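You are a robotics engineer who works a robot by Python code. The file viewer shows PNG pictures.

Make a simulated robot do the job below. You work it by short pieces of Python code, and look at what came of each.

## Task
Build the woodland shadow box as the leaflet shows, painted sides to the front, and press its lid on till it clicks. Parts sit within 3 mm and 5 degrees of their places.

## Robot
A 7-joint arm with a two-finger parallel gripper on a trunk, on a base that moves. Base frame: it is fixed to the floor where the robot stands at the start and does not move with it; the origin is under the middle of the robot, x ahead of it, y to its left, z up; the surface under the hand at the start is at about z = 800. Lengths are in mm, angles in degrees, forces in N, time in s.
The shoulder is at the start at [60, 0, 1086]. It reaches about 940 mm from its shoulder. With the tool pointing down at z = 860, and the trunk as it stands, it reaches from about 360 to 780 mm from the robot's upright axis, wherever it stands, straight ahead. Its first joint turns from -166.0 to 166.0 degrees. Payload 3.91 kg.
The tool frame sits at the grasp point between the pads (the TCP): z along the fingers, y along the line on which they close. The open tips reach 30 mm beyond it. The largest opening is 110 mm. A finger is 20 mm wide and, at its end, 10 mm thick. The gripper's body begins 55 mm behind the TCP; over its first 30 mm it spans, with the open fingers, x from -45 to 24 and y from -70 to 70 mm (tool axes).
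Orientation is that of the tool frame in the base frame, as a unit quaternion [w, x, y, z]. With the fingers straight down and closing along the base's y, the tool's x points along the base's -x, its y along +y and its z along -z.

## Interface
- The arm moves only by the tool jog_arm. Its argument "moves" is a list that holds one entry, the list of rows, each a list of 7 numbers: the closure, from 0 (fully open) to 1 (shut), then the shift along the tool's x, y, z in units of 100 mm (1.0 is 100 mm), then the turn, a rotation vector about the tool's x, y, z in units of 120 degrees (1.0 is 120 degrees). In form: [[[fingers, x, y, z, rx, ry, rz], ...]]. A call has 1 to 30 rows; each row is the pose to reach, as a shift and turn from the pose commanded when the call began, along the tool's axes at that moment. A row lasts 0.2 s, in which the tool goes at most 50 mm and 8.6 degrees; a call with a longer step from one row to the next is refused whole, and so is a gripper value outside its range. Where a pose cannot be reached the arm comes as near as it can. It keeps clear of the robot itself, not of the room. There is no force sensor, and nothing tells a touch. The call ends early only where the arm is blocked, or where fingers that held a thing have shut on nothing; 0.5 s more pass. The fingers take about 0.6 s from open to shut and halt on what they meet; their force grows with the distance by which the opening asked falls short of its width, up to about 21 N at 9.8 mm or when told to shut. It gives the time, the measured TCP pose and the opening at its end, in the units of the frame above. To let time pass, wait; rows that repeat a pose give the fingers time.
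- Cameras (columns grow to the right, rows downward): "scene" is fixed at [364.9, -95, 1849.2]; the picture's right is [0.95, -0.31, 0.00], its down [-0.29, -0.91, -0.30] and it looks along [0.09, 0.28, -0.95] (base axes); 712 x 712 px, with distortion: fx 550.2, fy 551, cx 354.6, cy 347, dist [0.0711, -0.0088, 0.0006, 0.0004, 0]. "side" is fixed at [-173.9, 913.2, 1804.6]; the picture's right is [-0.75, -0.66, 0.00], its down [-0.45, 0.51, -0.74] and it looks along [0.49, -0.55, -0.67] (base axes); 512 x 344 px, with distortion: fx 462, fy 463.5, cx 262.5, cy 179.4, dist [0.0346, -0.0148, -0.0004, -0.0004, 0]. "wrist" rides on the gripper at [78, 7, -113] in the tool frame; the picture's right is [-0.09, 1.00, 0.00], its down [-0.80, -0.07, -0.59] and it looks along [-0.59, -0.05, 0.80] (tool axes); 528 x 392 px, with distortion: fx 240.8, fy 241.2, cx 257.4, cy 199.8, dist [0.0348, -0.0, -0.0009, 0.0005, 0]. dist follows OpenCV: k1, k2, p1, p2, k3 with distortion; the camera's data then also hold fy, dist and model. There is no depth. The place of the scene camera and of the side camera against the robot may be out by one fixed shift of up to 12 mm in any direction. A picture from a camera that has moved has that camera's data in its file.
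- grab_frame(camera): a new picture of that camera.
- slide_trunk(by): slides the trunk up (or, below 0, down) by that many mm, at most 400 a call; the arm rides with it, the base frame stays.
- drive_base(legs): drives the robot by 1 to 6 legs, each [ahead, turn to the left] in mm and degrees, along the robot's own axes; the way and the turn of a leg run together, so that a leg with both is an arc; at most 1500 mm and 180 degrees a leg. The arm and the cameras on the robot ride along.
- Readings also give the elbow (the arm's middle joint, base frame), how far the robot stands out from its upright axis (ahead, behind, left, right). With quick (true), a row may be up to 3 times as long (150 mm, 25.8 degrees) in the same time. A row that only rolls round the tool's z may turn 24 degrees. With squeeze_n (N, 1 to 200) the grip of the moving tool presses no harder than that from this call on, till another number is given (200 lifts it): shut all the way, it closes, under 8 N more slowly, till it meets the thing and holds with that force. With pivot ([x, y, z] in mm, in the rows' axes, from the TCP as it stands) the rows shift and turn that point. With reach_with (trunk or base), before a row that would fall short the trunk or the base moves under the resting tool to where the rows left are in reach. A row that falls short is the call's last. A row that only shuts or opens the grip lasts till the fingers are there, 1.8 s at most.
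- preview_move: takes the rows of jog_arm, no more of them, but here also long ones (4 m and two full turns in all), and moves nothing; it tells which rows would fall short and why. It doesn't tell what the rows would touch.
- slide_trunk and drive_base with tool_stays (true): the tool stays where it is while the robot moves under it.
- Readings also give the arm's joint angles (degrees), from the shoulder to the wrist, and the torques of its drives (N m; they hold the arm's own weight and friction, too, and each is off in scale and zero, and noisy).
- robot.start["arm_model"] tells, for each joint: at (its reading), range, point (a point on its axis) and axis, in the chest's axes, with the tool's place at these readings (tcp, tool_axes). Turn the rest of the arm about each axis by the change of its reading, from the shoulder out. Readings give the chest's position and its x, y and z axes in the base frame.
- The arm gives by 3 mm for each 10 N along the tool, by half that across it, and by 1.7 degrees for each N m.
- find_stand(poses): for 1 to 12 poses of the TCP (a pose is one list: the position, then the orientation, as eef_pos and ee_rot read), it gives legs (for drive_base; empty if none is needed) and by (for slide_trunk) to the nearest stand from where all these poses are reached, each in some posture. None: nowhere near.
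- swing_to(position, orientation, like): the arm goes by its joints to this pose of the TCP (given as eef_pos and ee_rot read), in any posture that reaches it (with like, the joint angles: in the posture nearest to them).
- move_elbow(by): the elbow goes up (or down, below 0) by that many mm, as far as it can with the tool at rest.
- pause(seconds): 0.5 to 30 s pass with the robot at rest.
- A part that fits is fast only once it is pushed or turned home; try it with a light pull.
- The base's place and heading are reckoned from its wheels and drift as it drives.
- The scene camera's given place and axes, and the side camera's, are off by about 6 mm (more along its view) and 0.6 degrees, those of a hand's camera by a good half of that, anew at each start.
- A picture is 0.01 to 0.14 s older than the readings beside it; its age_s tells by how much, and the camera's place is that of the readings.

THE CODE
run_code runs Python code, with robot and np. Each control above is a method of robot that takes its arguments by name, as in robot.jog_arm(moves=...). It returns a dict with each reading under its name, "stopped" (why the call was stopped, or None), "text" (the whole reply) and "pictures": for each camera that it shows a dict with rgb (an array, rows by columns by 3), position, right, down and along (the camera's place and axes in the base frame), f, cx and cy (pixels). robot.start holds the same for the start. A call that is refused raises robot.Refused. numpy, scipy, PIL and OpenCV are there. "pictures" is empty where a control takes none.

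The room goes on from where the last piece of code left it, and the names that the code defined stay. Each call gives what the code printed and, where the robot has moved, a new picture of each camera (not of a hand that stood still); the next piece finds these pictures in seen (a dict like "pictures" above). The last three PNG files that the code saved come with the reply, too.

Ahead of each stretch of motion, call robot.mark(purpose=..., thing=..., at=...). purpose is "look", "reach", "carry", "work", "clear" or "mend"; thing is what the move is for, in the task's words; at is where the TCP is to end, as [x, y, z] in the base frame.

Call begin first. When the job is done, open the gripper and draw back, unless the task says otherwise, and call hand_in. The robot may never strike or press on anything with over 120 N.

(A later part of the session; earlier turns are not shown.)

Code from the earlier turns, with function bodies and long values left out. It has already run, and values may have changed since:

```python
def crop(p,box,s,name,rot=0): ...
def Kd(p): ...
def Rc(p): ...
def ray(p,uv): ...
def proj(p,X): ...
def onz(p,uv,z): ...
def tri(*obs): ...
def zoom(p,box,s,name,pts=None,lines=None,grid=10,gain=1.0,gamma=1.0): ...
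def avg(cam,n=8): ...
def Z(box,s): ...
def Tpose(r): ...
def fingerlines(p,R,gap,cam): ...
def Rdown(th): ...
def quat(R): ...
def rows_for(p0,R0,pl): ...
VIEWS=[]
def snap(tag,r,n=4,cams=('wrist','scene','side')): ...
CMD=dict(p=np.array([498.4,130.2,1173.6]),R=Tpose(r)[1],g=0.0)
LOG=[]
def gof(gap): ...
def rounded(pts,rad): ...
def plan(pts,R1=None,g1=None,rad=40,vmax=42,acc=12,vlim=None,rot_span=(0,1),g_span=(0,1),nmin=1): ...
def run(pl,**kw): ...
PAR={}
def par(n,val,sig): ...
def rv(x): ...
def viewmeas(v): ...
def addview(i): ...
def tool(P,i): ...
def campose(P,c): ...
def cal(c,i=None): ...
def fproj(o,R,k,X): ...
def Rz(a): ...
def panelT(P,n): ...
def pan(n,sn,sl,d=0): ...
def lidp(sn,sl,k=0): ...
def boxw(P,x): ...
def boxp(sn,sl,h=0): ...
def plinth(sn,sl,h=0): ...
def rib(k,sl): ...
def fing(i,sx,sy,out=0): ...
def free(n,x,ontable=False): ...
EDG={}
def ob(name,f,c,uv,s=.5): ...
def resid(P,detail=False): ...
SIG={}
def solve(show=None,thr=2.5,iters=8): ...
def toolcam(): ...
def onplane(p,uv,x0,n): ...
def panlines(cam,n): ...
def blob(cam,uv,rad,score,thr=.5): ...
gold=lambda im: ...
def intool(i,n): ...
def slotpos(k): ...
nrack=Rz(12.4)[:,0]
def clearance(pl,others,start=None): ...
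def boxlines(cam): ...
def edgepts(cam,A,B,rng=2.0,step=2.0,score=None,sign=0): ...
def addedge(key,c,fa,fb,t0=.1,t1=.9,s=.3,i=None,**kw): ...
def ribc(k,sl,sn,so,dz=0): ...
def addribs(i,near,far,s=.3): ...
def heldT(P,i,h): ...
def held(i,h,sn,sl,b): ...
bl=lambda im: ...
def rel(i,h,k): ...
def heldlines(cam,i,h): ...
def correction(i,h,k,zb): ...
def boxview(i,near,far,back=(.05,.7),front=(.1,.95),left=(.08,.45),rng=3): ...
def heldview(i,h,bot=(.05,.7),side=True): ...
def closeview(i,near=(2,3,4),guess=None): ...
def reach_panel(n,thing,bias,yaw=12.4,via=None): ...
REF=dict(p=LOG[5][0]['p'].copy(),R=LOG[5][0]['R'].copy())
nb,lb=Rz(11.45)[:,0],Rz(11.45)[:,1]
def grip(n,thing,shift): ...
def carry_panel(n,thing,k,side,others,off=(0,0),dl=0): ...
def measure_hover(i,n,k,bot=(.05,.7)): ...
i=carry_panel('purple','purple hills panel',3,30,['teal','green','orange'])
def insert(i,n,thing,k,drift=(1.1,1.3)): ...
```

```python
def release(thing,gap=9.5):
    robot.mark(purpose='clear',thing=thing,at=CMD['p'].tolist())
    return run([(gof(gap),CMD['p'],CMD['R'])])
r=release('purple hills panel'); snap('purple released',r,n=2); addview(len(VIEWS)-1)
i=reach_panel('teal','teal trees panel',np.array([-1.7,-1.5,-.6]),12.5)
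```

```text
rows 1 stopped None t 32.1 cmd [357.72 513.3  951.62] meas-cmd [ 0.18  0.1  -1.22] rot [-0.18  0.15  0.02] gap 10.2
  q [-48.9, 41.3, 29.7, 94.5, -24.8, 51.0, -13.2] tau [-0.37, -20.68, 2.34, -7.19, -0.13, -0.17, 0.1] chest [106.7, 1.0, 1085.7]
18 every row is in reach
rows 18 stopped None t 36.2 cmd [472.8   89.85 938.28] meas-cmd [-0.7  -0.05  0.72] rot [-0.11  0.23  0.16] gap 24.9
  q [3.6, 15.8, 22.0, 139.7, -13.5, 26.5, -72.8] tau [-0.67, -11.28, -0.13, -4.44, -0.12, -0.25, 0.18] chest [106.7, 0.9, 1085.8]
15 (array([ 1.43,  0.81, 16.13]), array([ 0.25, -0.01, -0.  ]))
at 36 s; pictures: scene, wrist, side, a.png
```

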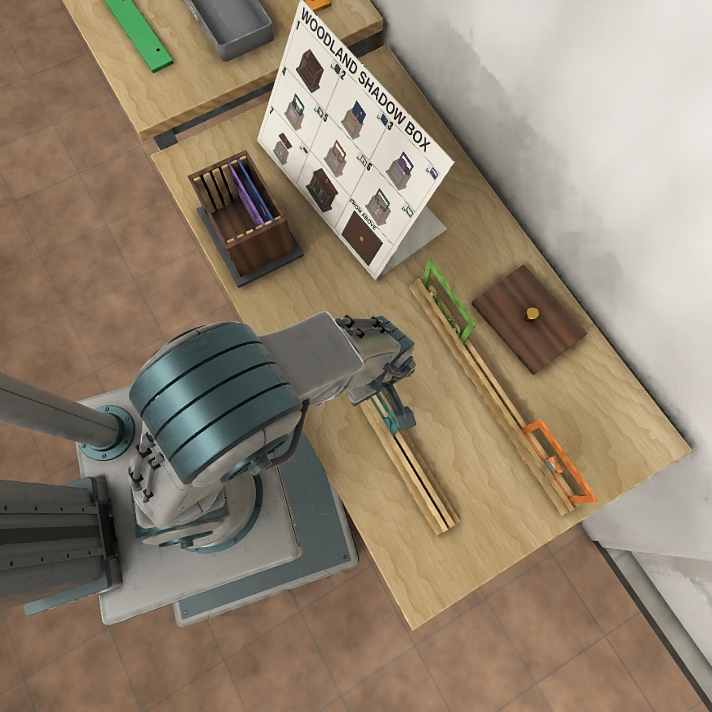

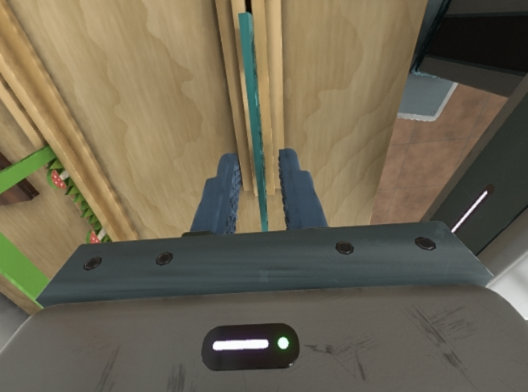

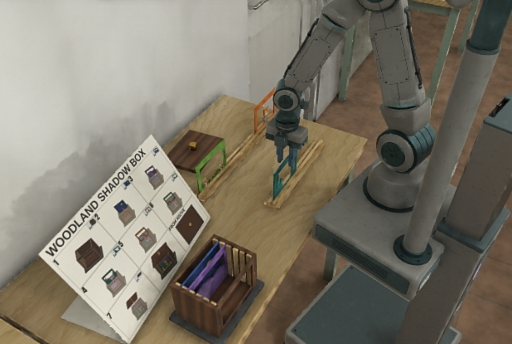

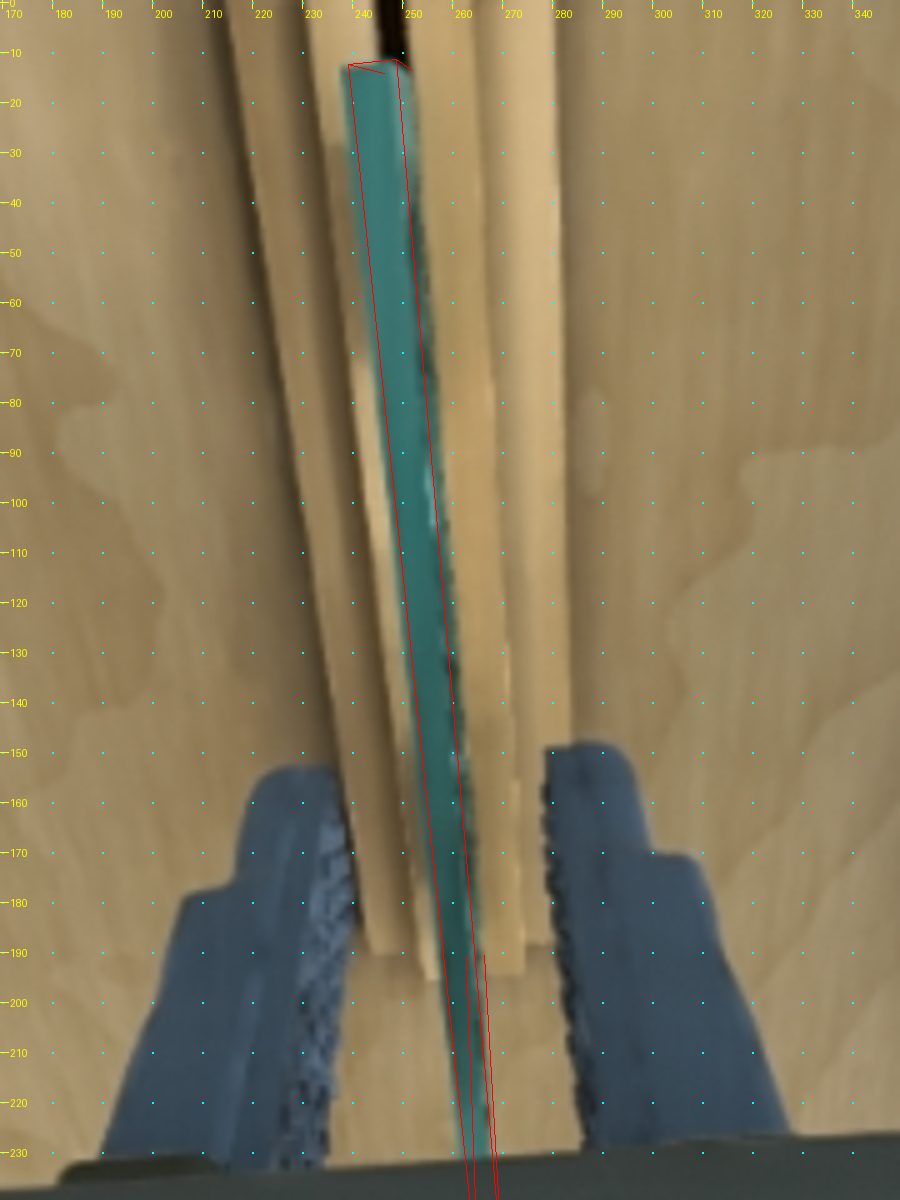

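```python
def grip2(n,thing,shift,i):
    r=grip(n,thing,shift); snap('grip '+n,r,n=2,cams=('wrist',)); j=len(VIEWS)-1; addview(j)
    a_=(intool(i,n)[0]+intool(j,n)[0])/2; print('in tool',a_)
    par('h'+n,[a_[0],-.08,a_[2],0,0,0],[1.5,.1,.5,.15,.3,.2]); return a_
a_=grip2('teal','teal trees panel',[0,.3,0],i)
i=carry_panel('teal','teal trees panel',2,0,['green','orange'],off=(.2,.7+a_[0]+.5),dl=45)
measure_hover(i,'teal',2)
```

```text
rows 1 stopped None t 37.1 cmd [472.51  89.79 938.28] meas-cmd [-2.71 -1.09 -0.48] rot [-0.11  0.23  0.16] gap 3.2
  q [3.7, 15.9, 21.9, 139.9, -13.6, 26.3, -72.9] tau [-0.59, -11.31, 0.21, -4.51, -0.06, -0.16, 0.15] chest [106.8, 0.8, 1085.7]
in tool [ 1.13 -0.23 15.32]
19 {'green': 203.9, 'orange': 230.2, 'box': 7.7} every row is in reach
rows 19 stopped None t 41.4 cmd [ 337.8   508.87 1075.  ] meas-cmd [-0.5   1.13 -0.6 ] rot [-0.32 -0.03  0.25] gap 3.2
  q [-42.1, 33.4, 43.0, 89.7, -24.2, 66.7, -11.4] tau [0.28, -18.75, 2.98, -7.45, 0.03, -0.08, 0.06] chest [106.7, 1.0, 1085.9]
no edge ('ribe', 3, -1, -1)
rms 0.5244800990187588
v17 [-0.42 -0.19 -0.14 -0.05  0.08 -0.01] +- [0.28 0.28 0.32 0.09 0.09 0.07]
rms 0.5100079695311592
box [337.04 508.08 936.12  11.44] +- [0.26 0.36 0.84 0.08]
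hteal [ 0.64 -0.08 15.18 -0.03 -0.16  0.  ] +- [0.32 0.09 0.45 0.1  0.25 0.12]
v17 [-0.5  -0.26 -0.04 -0.02  0.06 -0.02] +- [0.28 0.28 0.32 0.09 0.09 0.07]
  end -1 bottom [  0.36 -74.77   7.43]
  end -1 top    [  0.62 -74.58 123.42]
  end 1 bottom [ 0.09 75.6   7.18]
  end 1 top    [  0.36  75.79 123.18]
at 41 s; pictures: scene, wrist, side, a.png, b.png
```

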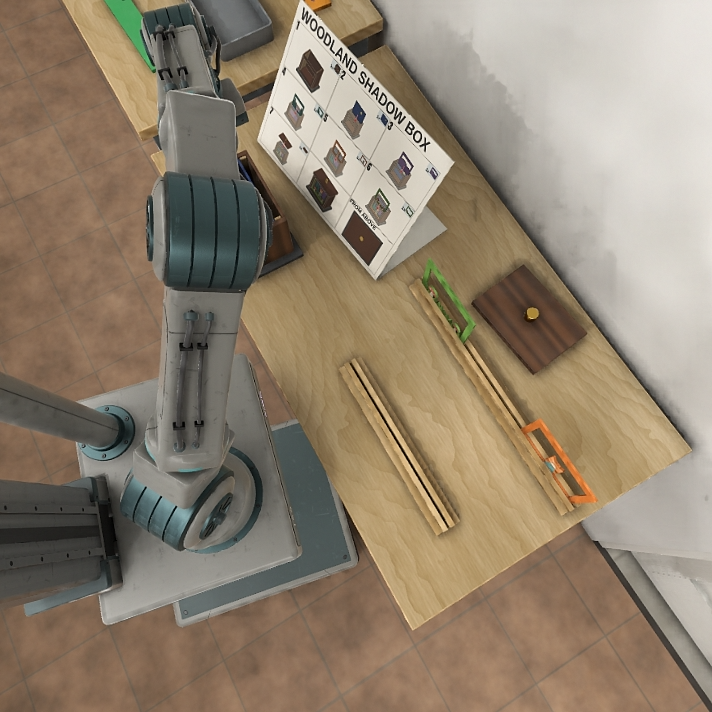

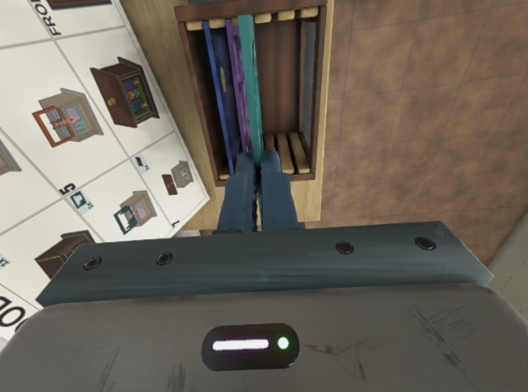

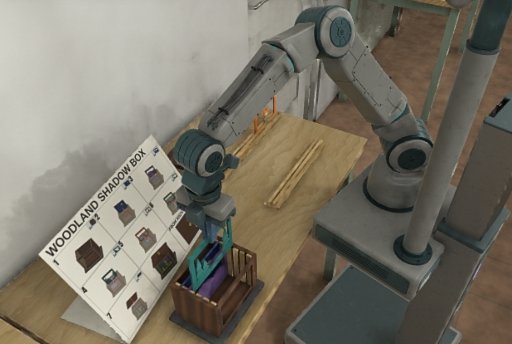

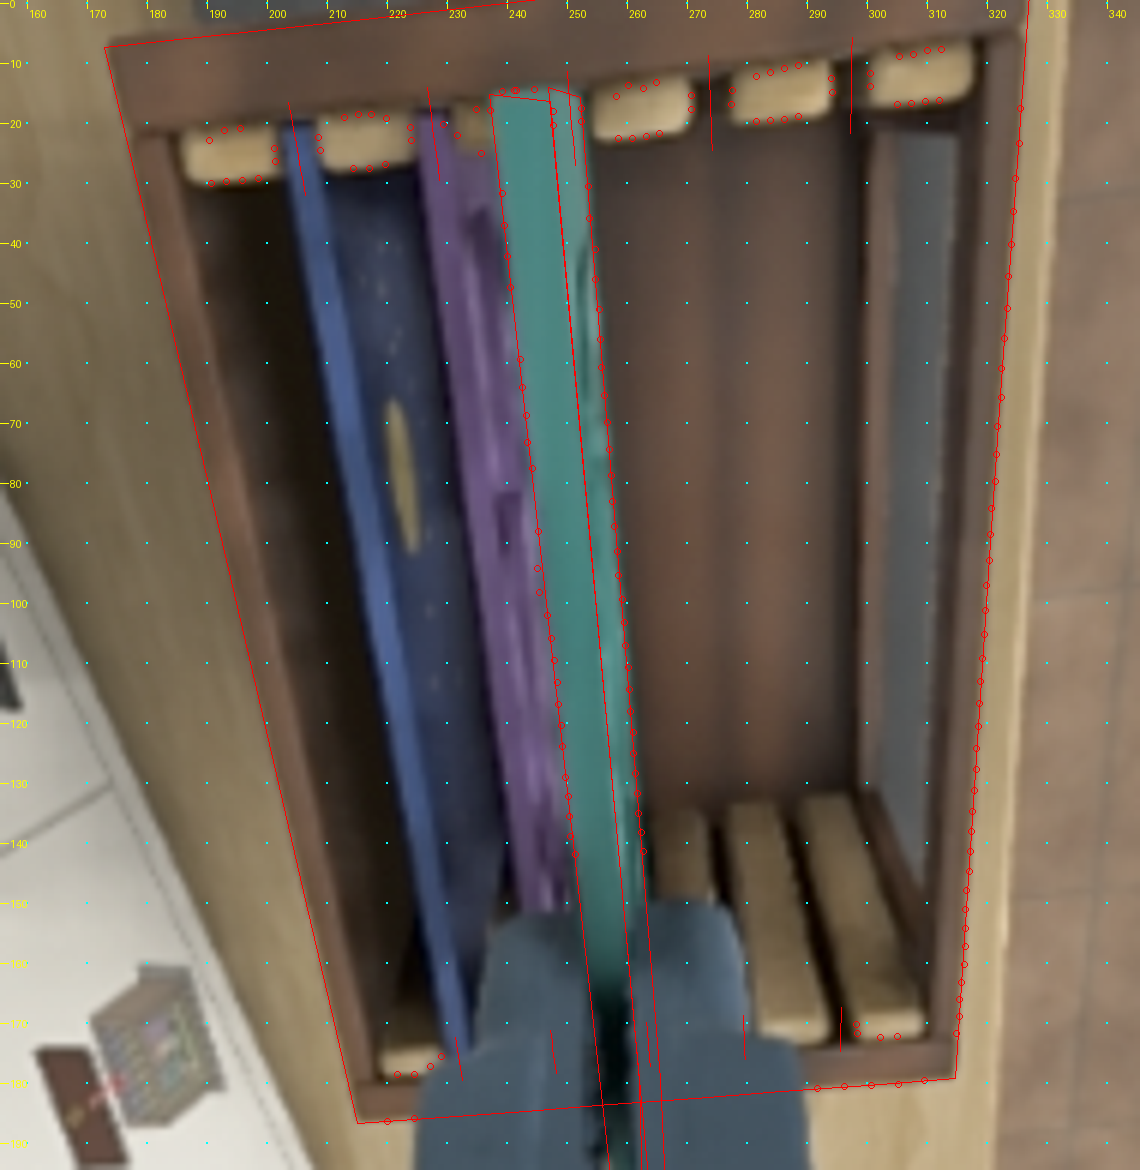

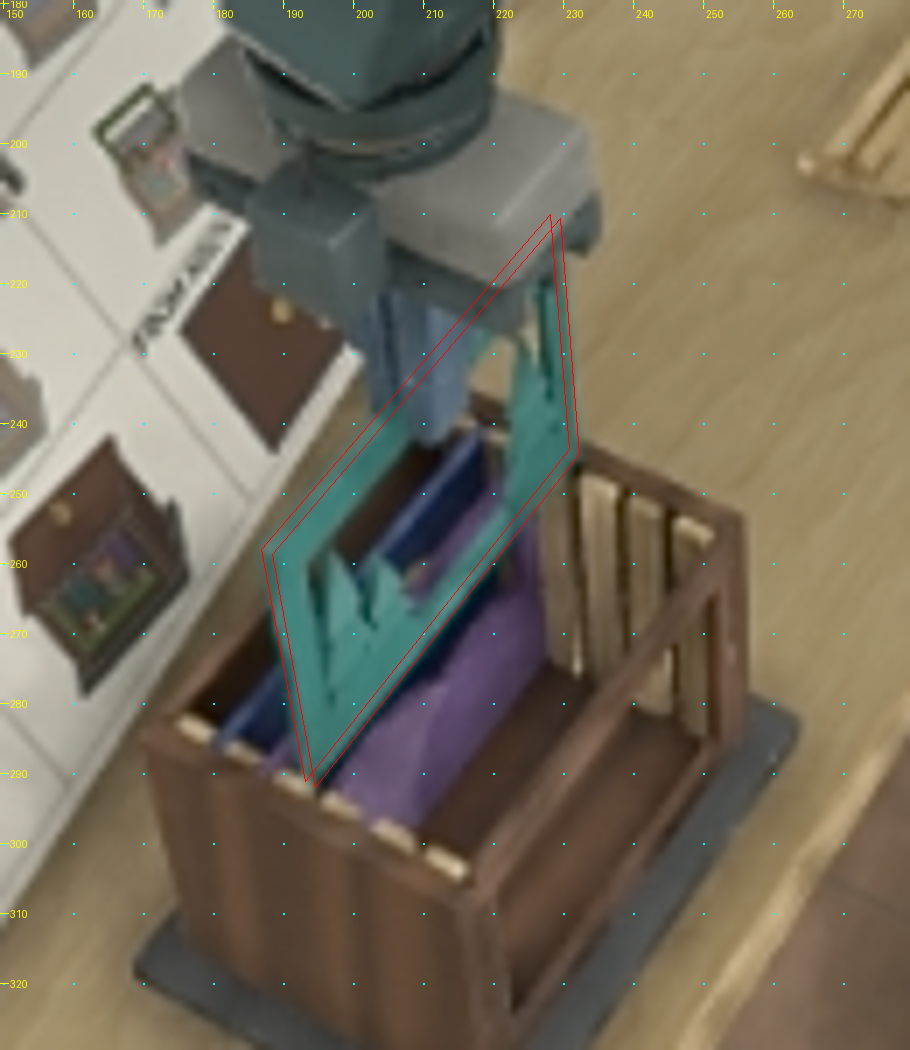

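```python
j=insert(i,'teal','teal trees panel',2,drift=(.5,.8))
```

```text
corr [-0.14 -0.45 -4.81] -0.10165313908290637
rows 4 stopped None t 42.6 cmd [ 337.74  508.54 1061.19] meas-cmd [-1.84 -0.24 -1.89] rot [-0.32 -0.03  0.31] gap 3.2
  q [-42.2, 34.1, 42.4, 91.2, -24.9, 64.7, -10.9] tau [-0.75, -18.21, 2.65, -7.66, -0.1, 0.01, 0.13] chest [106.8, 1.1, 1085.9]
dtau [-1.03  0.54 -0.33 -0.21 -0.13  0.09  0.07] dz -1.2581892113644244
rows 9 stopped None t 44.7 cmd [338.07 509.42 950.69] meas-cmd [ 0.33 -0.42  1.21] rot [-0.32 -0.03  0.31] gap 3.2
  q [-45.7, 42.2, 36.9, 96.7, -30.9, 51.9, -6.4] tau [0.45, -20.65, 3.32, -6.59, -0.1, -0.13, 0.06] chest [106.7, 1.1, 1085.9]
  end -1 bottom [   1.03  -74.97 -115.74]
  end -1 top    [  1.19 -74.79   0.25]
  end 1 bottom [   0.72   75.4  -115.97]
  end 1 top    [ 0.89 75.58  0.03]
at 45 s; pictures: scene, wrist, side, a.png, b.png
```

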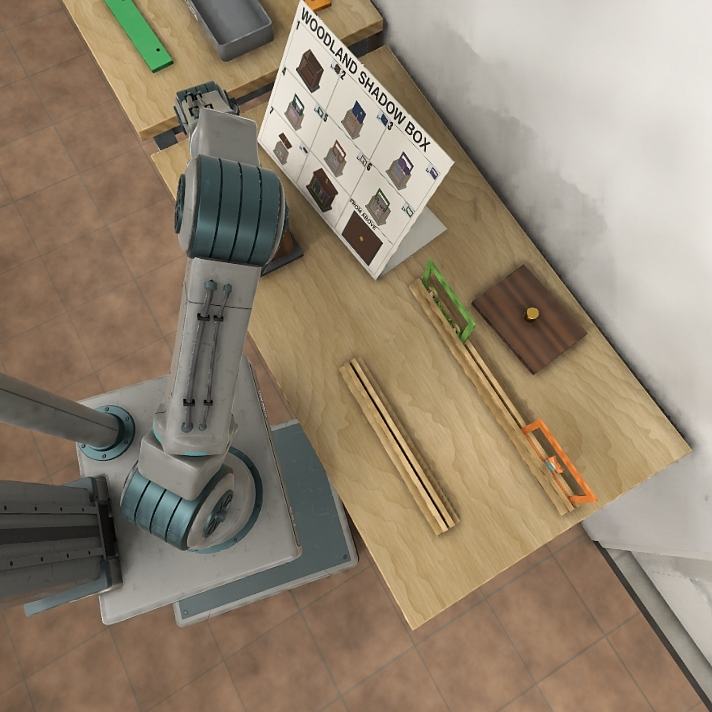

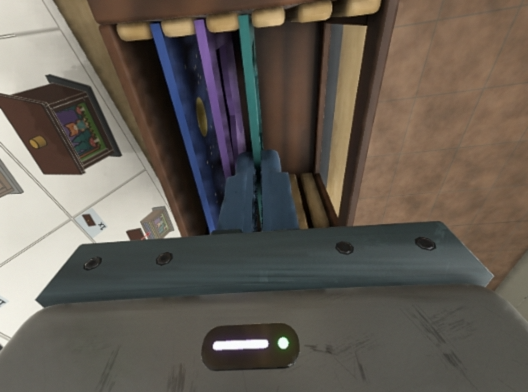

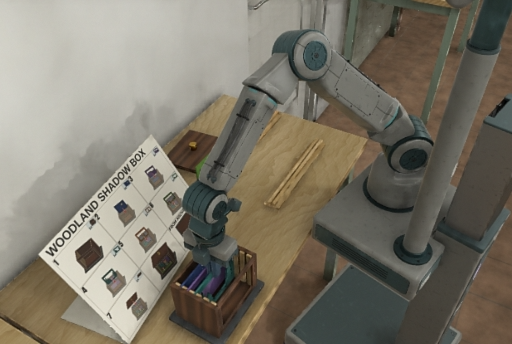

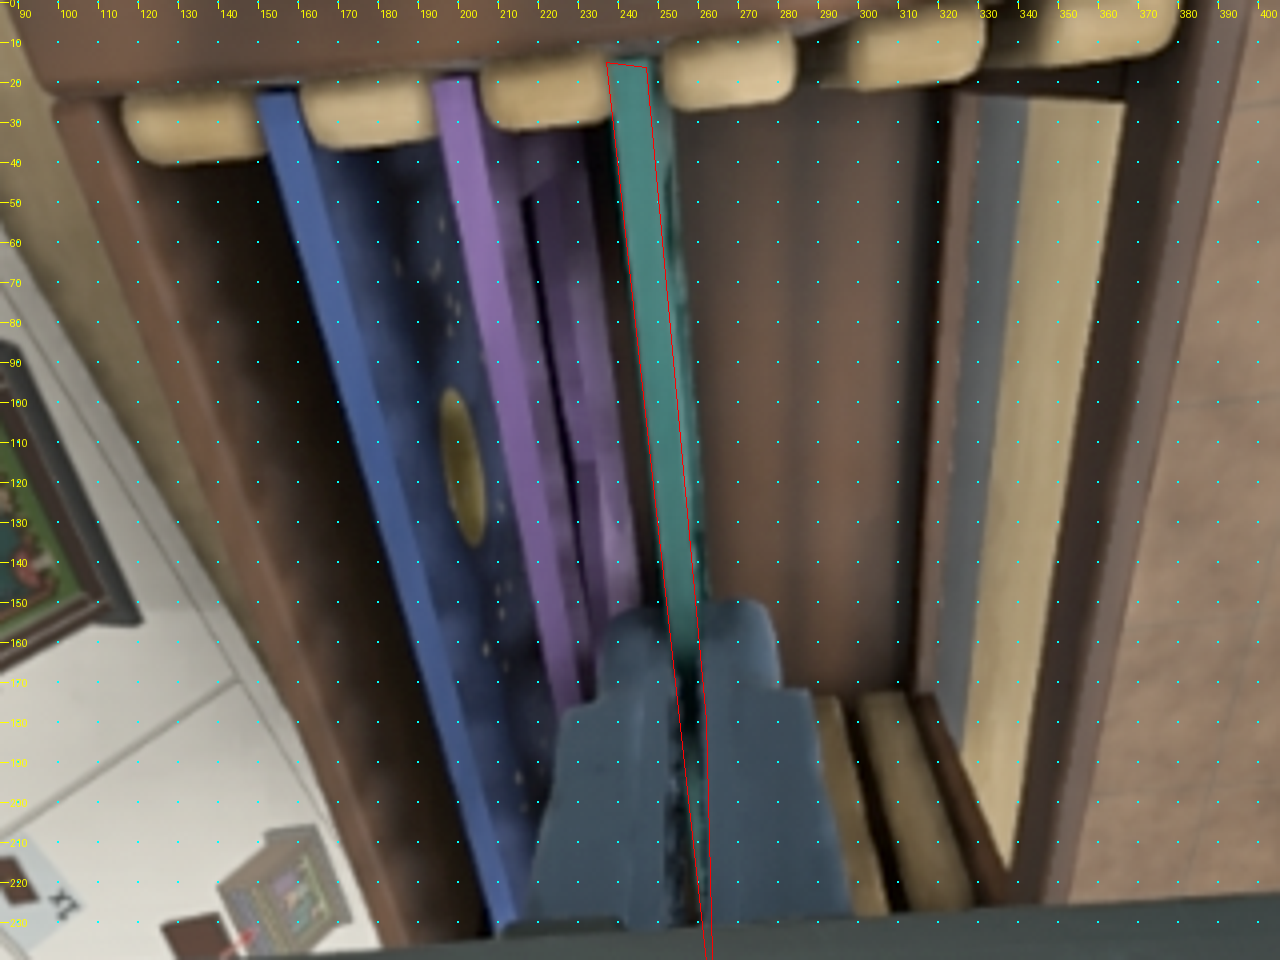

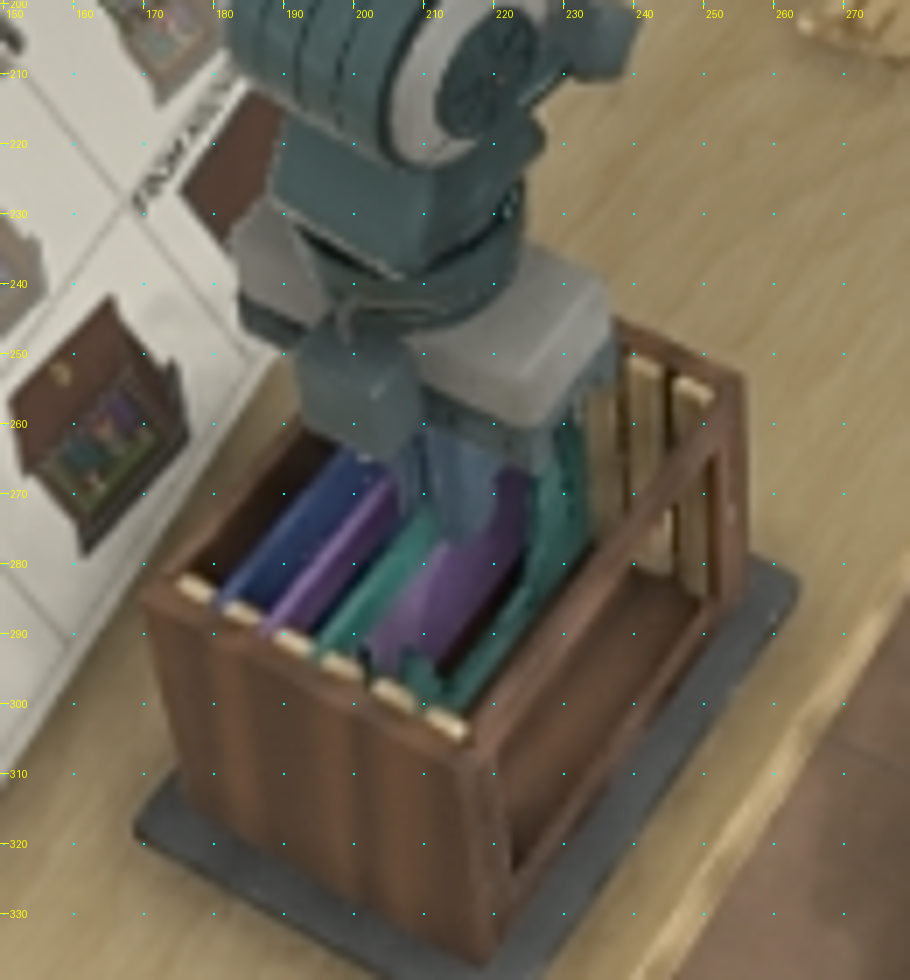

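```python
r=release('teal trees panel'); snap('teal released',r,n=2); addview(len(VIEWS)-1)
i=reach_panel('orange','orange fox panel',np.array([-.8,-1.3,-.3]),12.4)
```

```text
rows 1 stopped None t 45.5 cmd [338.07 509.42 950.69] meas-cmd [ 0.73 -0.72  1.01] rot [-0.34  0.13 -0.01] gap 10.0
  q [-45.7, 42.2, 36.8, 96.7, -30.9, 51.9, -6.3] tau [-0.32, -20.37, 3.46, -6.3, -0.02, -0.07, 0.14] chest [106.8, 1.1, 1085.9]
25 every row is in reach
rows 25 stopped None t 51.1 cmd [ 732.17 -113.28  937.89] meas-cmd [-0.47 -0.02 -0.09] rot [ 0.    0.   -0.06] gap 24.1
  q [31.5, 46.6, 30.9, 87.6, -27.6, 53.6, -94.2] tau [-0.38, -22.15, 2.71, -6.54, -0.1, -0.2, 0.11] chest [106.3, 0.3, 1087.0]
21 (array([ 0.5 ,  1.22, 14.86]), array([ 0.01,  0.04, -0.16]))
at 51 s; pictures: scene, wrist, side, a.png
```

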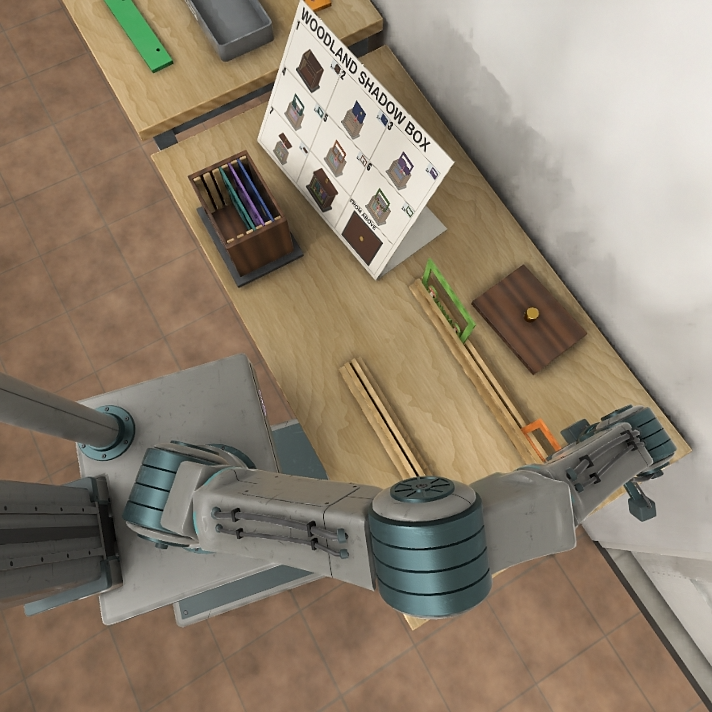

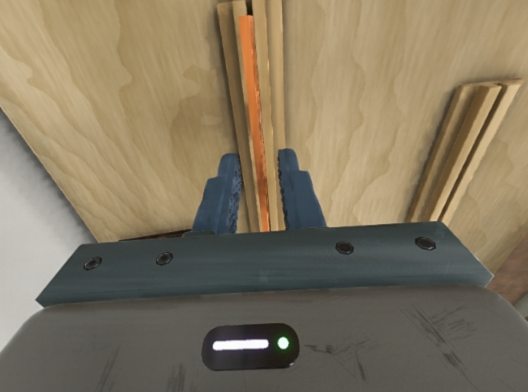

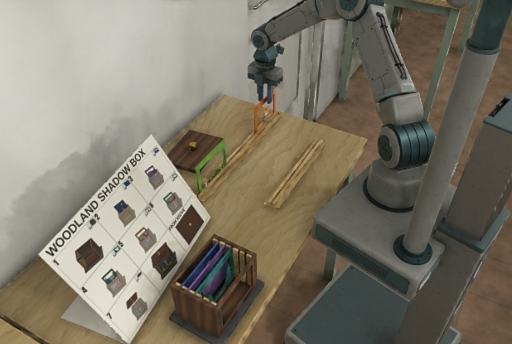

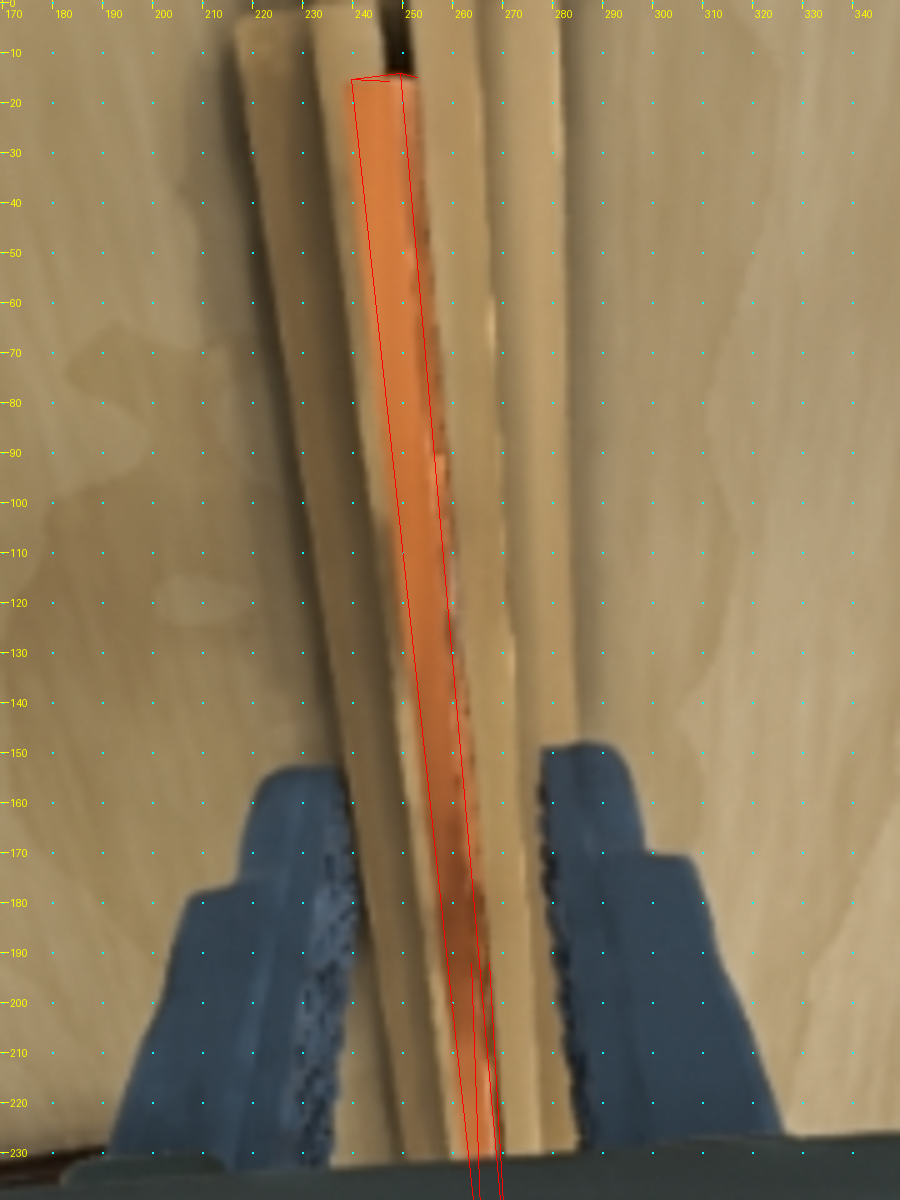

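```python
a_=grip2('orange','orange fox panel',[0,.7,0],i)
i=carry_panel('orange','orange fox panel',1,-45,['green'],off=(.1,.4+a_[0]+.5),dl=95)
measure_hover(i,'orange',1)
```

```text
rows 1 stopped None t 51.7 cmd [ 731.48 -113.43  937.89] meas-cmd [-0.48 -1.77  1.61] rot [ 0.    0.   -0.06] gap 3.1
  q [31.6, 46.5, 31.0, 87.6, -27.6, 53.7, -94.3] tau [0.09, -22.29, 3.1, -6.45, 0.01, -0.16, 0.06] chest [106.1, 0.3, 1087.0]
in tool [ 0.18  0.86 15.59]
26 {'green': 80.5, 'box': 7.9} every row is in reach
rows 26 stopped None t 57.4 cmd [ 319.33  503.85 1075.  ] meas-cmd [-0.73  0.75  0.3 ] rot [-0.19  0.31 -0.23] gap 3.1
  q [-39.4, 34.0, 48.9, 92.1, -27.0, 66.7, -6.8] tau [-0.33, -17.98, 3.47, -7.39, 0.04, -0.1, 0.12] chest [106.0, 0.6, 1086.9]
no edge ('ribs', 2, -1, -1)
no edge ('ribs', 4, 1, -1)
rms 0.5290432583503528
v23 [ 0.35  0.3  -0.99  0.    0.01  0.02] +- [0.28 0.27 0.33 0.09 0.09 0.07]
no edge ('ribs', 4, 1, -1)
rms 0.5265140727081972
box [336.94 508.1  936.1   11.45] +- [0.24 0.35 0.8  0.07]
horange [ 0.45 -0.1  15.51 -0.05 -0.08 -0.  ] +- [0.32 0.08 0.45 0.1  0.25 0.11]
v23 [ 0.36  0.32 -1.01  0.    0.    0.02] +- [0.28 0.27 0.33 0.09 0.09 0.07]
  end -1 bottom [ -0.56 -75.37   6.82]
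  end -1 top    [  0.28 -75.52 122.83]
  end 1 bottom [ 0.16 75.    7.01]
  end 1 top    [  1.    74.84 123.03]
at 57 s; pictures: scene, wrist, side, a.png, b.png
```

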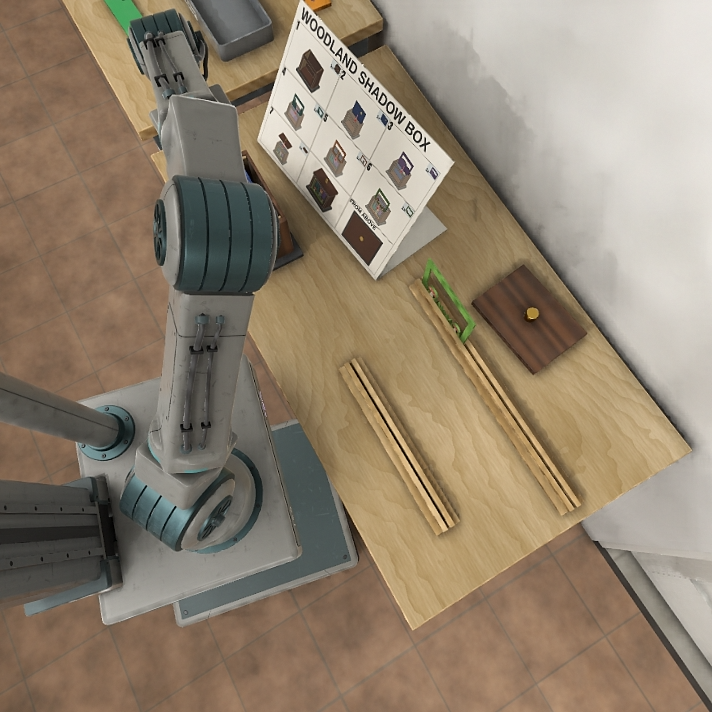

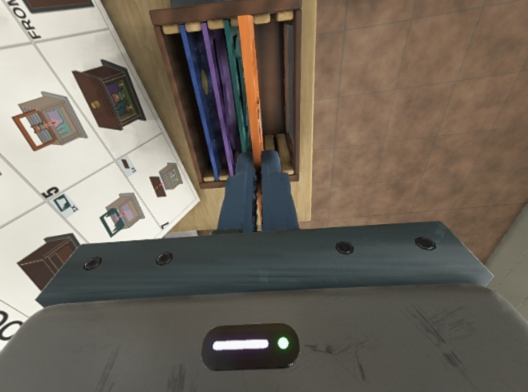

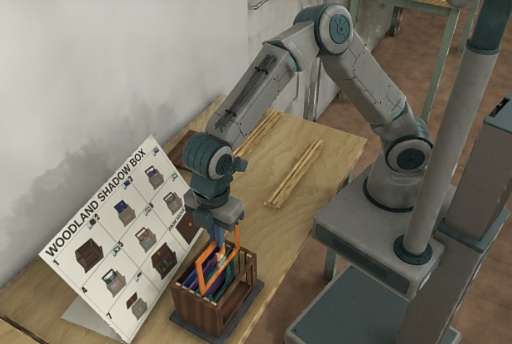

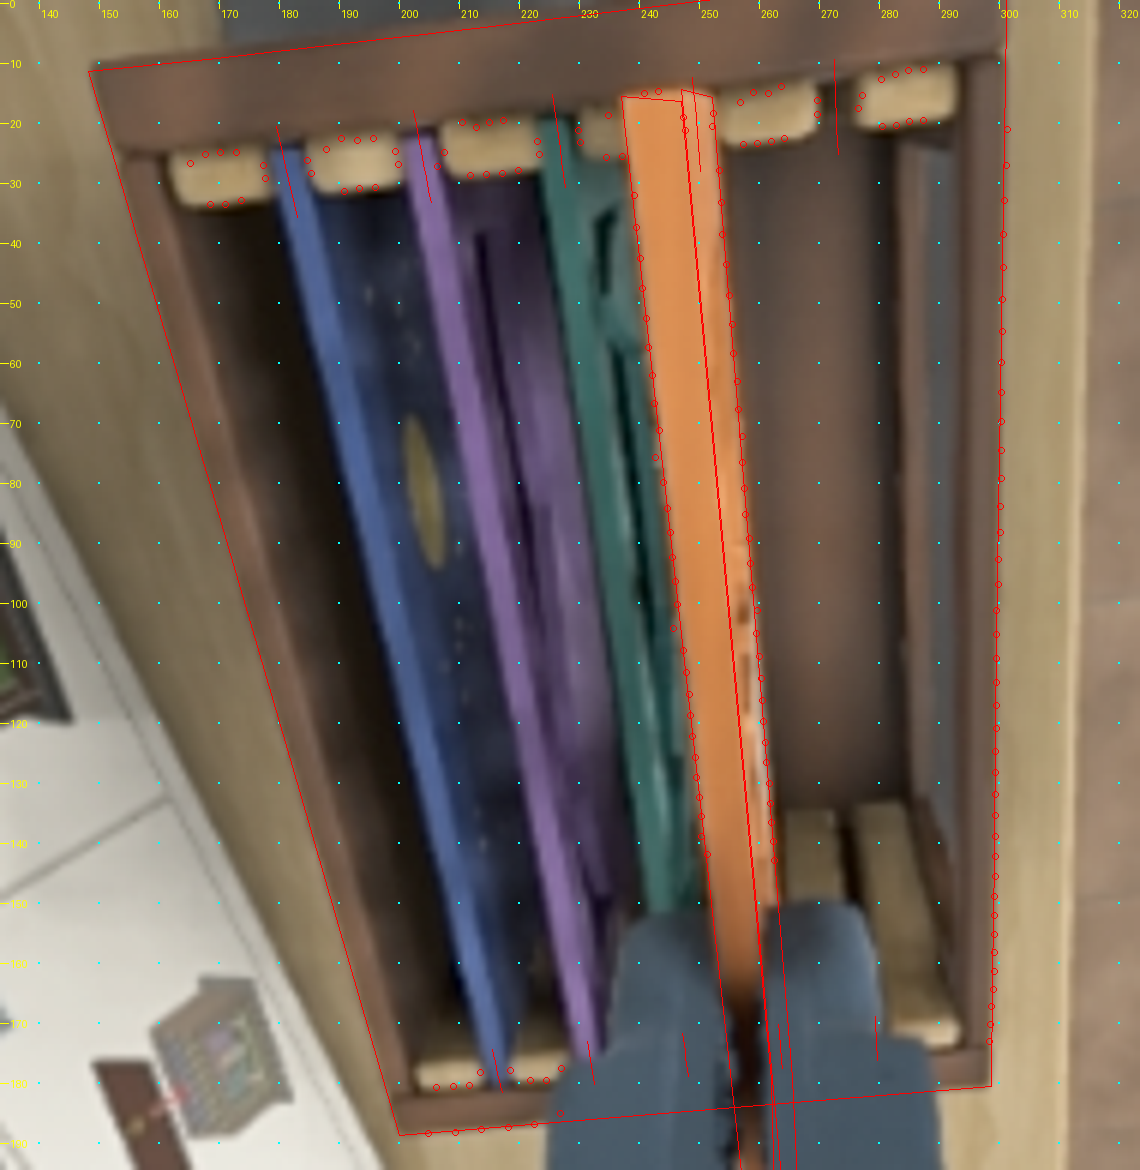

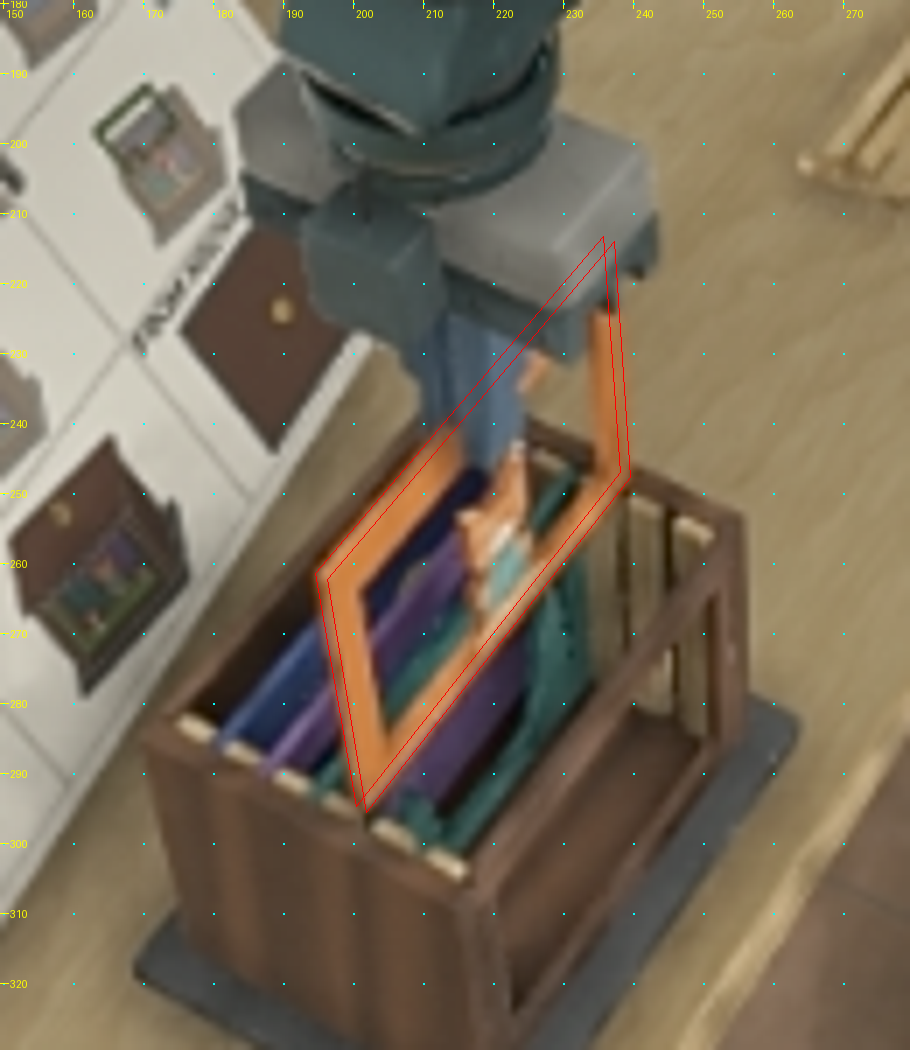

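```python
j=insert(i,'orange','orange fox panel',1,drift=(0.0,.8))
```

```text
corr [ 0.16  0.22 -4.41] 0.27479513838091874
rows 4 stopped None t 58.5 cmd [ 319.57  504.19 1061.59] meas-cmd [-0.97  0.81 -0.89] rot [-0.19  0.31 -0.33] gap 3.1
  q [-39.5, 34.7, 48.3, 93.2, -27.7, 65.0, -6.5] tau [0.17, -17.69, 3.28, -6.97, 0.0, -0.12, 0.05] chest [106.2, 0.7, 1086.9]
dtau [ 0.5   0.29 -0.19  0.42 -0.04 -0.02 -0.07] dz 0.10239462827735224
rows 9 stopped None t 60.8 cmd [319.41 504.97 951.09] meas-cmd [-1.31 -0.37 -0.39] rot [-0.19  0.31 -0.33] gap 3.1
  q [-43.7, 42.5, 41.7, 99.2, -34.4, 52.1, -1.3] tau [-0.1, -20.2, 3.96, -6.05, 0.04, -0.06, 0.06] chest [106.1, 0.6, 1086.9]
  end -1 bottom [  -1.21  -76.33 -116.61]
  end -1 top    [ -0.42 -76.28  -0.6 ]
  end 1 bottom [  -0.53   74.03 -116.69]
  end 1 top    [ 0.25 74.09 -0.67]
at 61 s; pictures: scene, wrist, side, a.png, b.png
```

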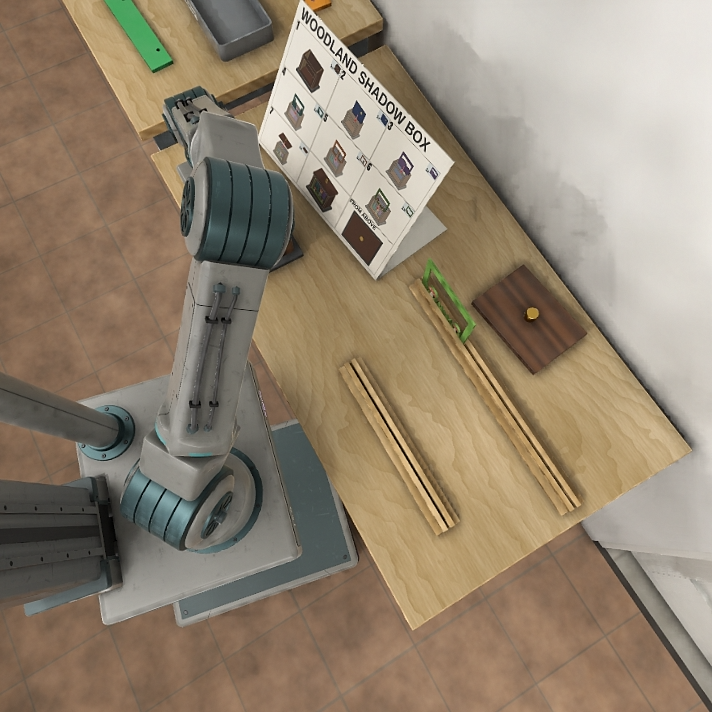

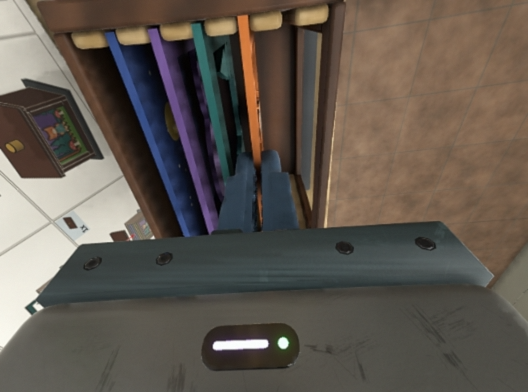

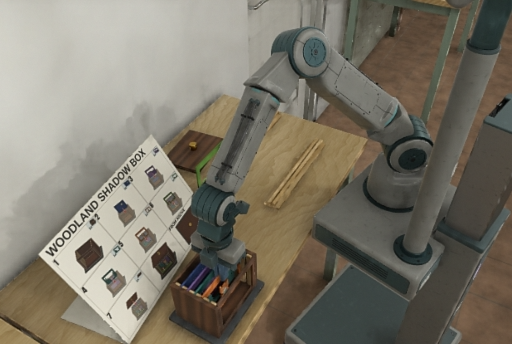

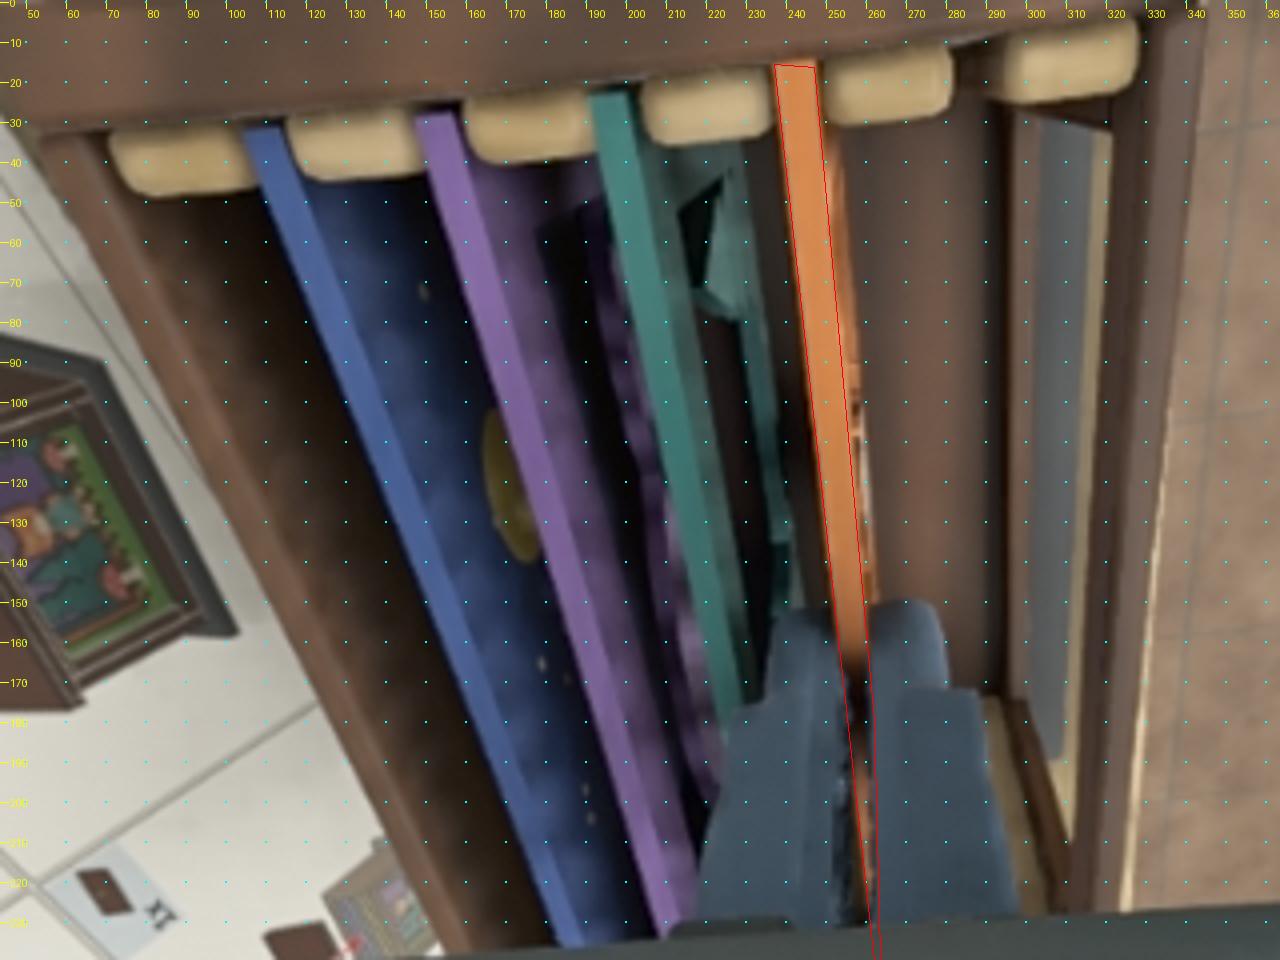

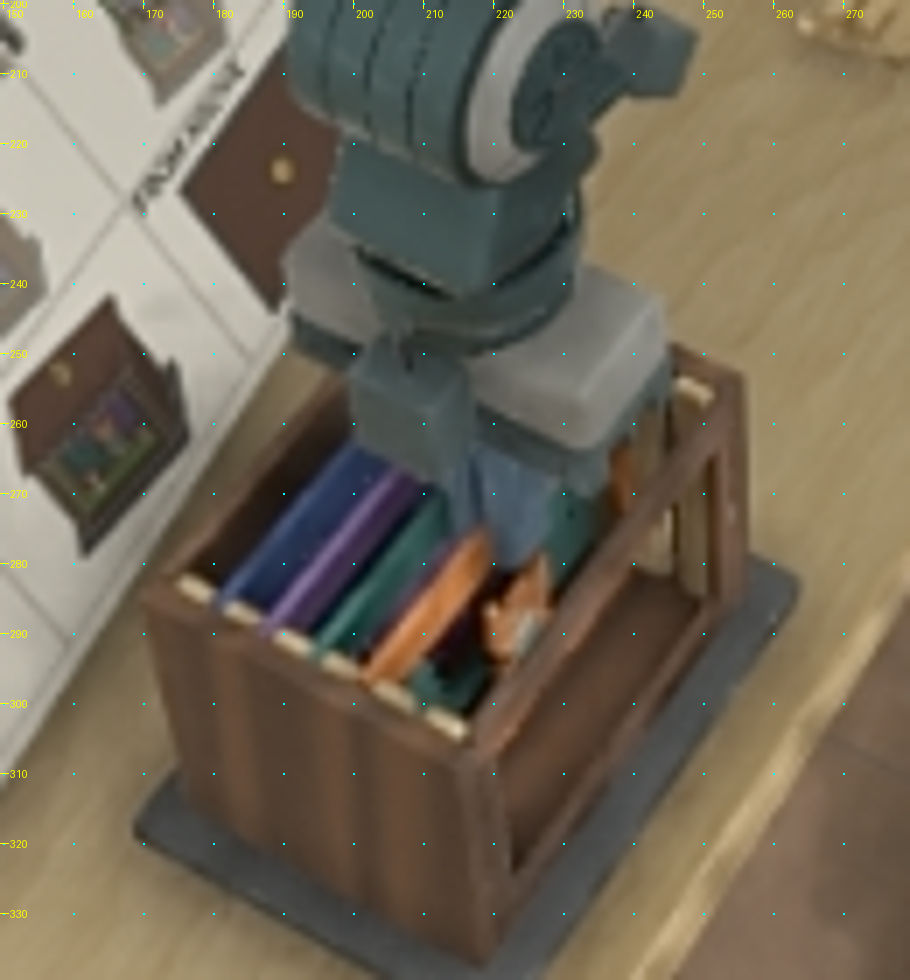

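```python
r=release('orange fox panel'); snap('orange released',r,n=2); addview(len(VIEWS)-1)
i=reach_panel('green','green mushroom panel',np.array([-.8,-.7,0]),12.4)
```

```text
rows 1 stopped None t 61.5 cmd [319.41 504.97 951.09] meas-cmd [-0.21  0.23 -0.79] rot [-0.19  0.31 -0.33] gap 9.9
  q [-43.7, 42.6, 41.7, 99.1, -34.5, 52.2, -1.4] tau [0.22, -19.06, 3.88, -6.24, 0.01, -0.14, 0.06] chest [106.1, 0.6, 1086.9]
18 every row is in reach
rows 18 stopped None t 65.7 cmd [658.57 217.54 937.5 ] meas-cmd [-1.17  2.46 -1.5 ] rot [-0.02  0.16 -0.06] gap 24.9
  q [3.9, 44.8, 40.3, 97.2, -35.6, 51.6, -51.3] tau [0.16, -20.47, 4.05, -5.7, 0.03, -0.14, 0.11] chest [106.4, 1.1, 1087.6]
27 (array([ 2.97,  0.48, 14.26]), array([ 0.26,  0.02, -0.09]))
at 66 s; pictures: scene, wrist, side, a.png
```

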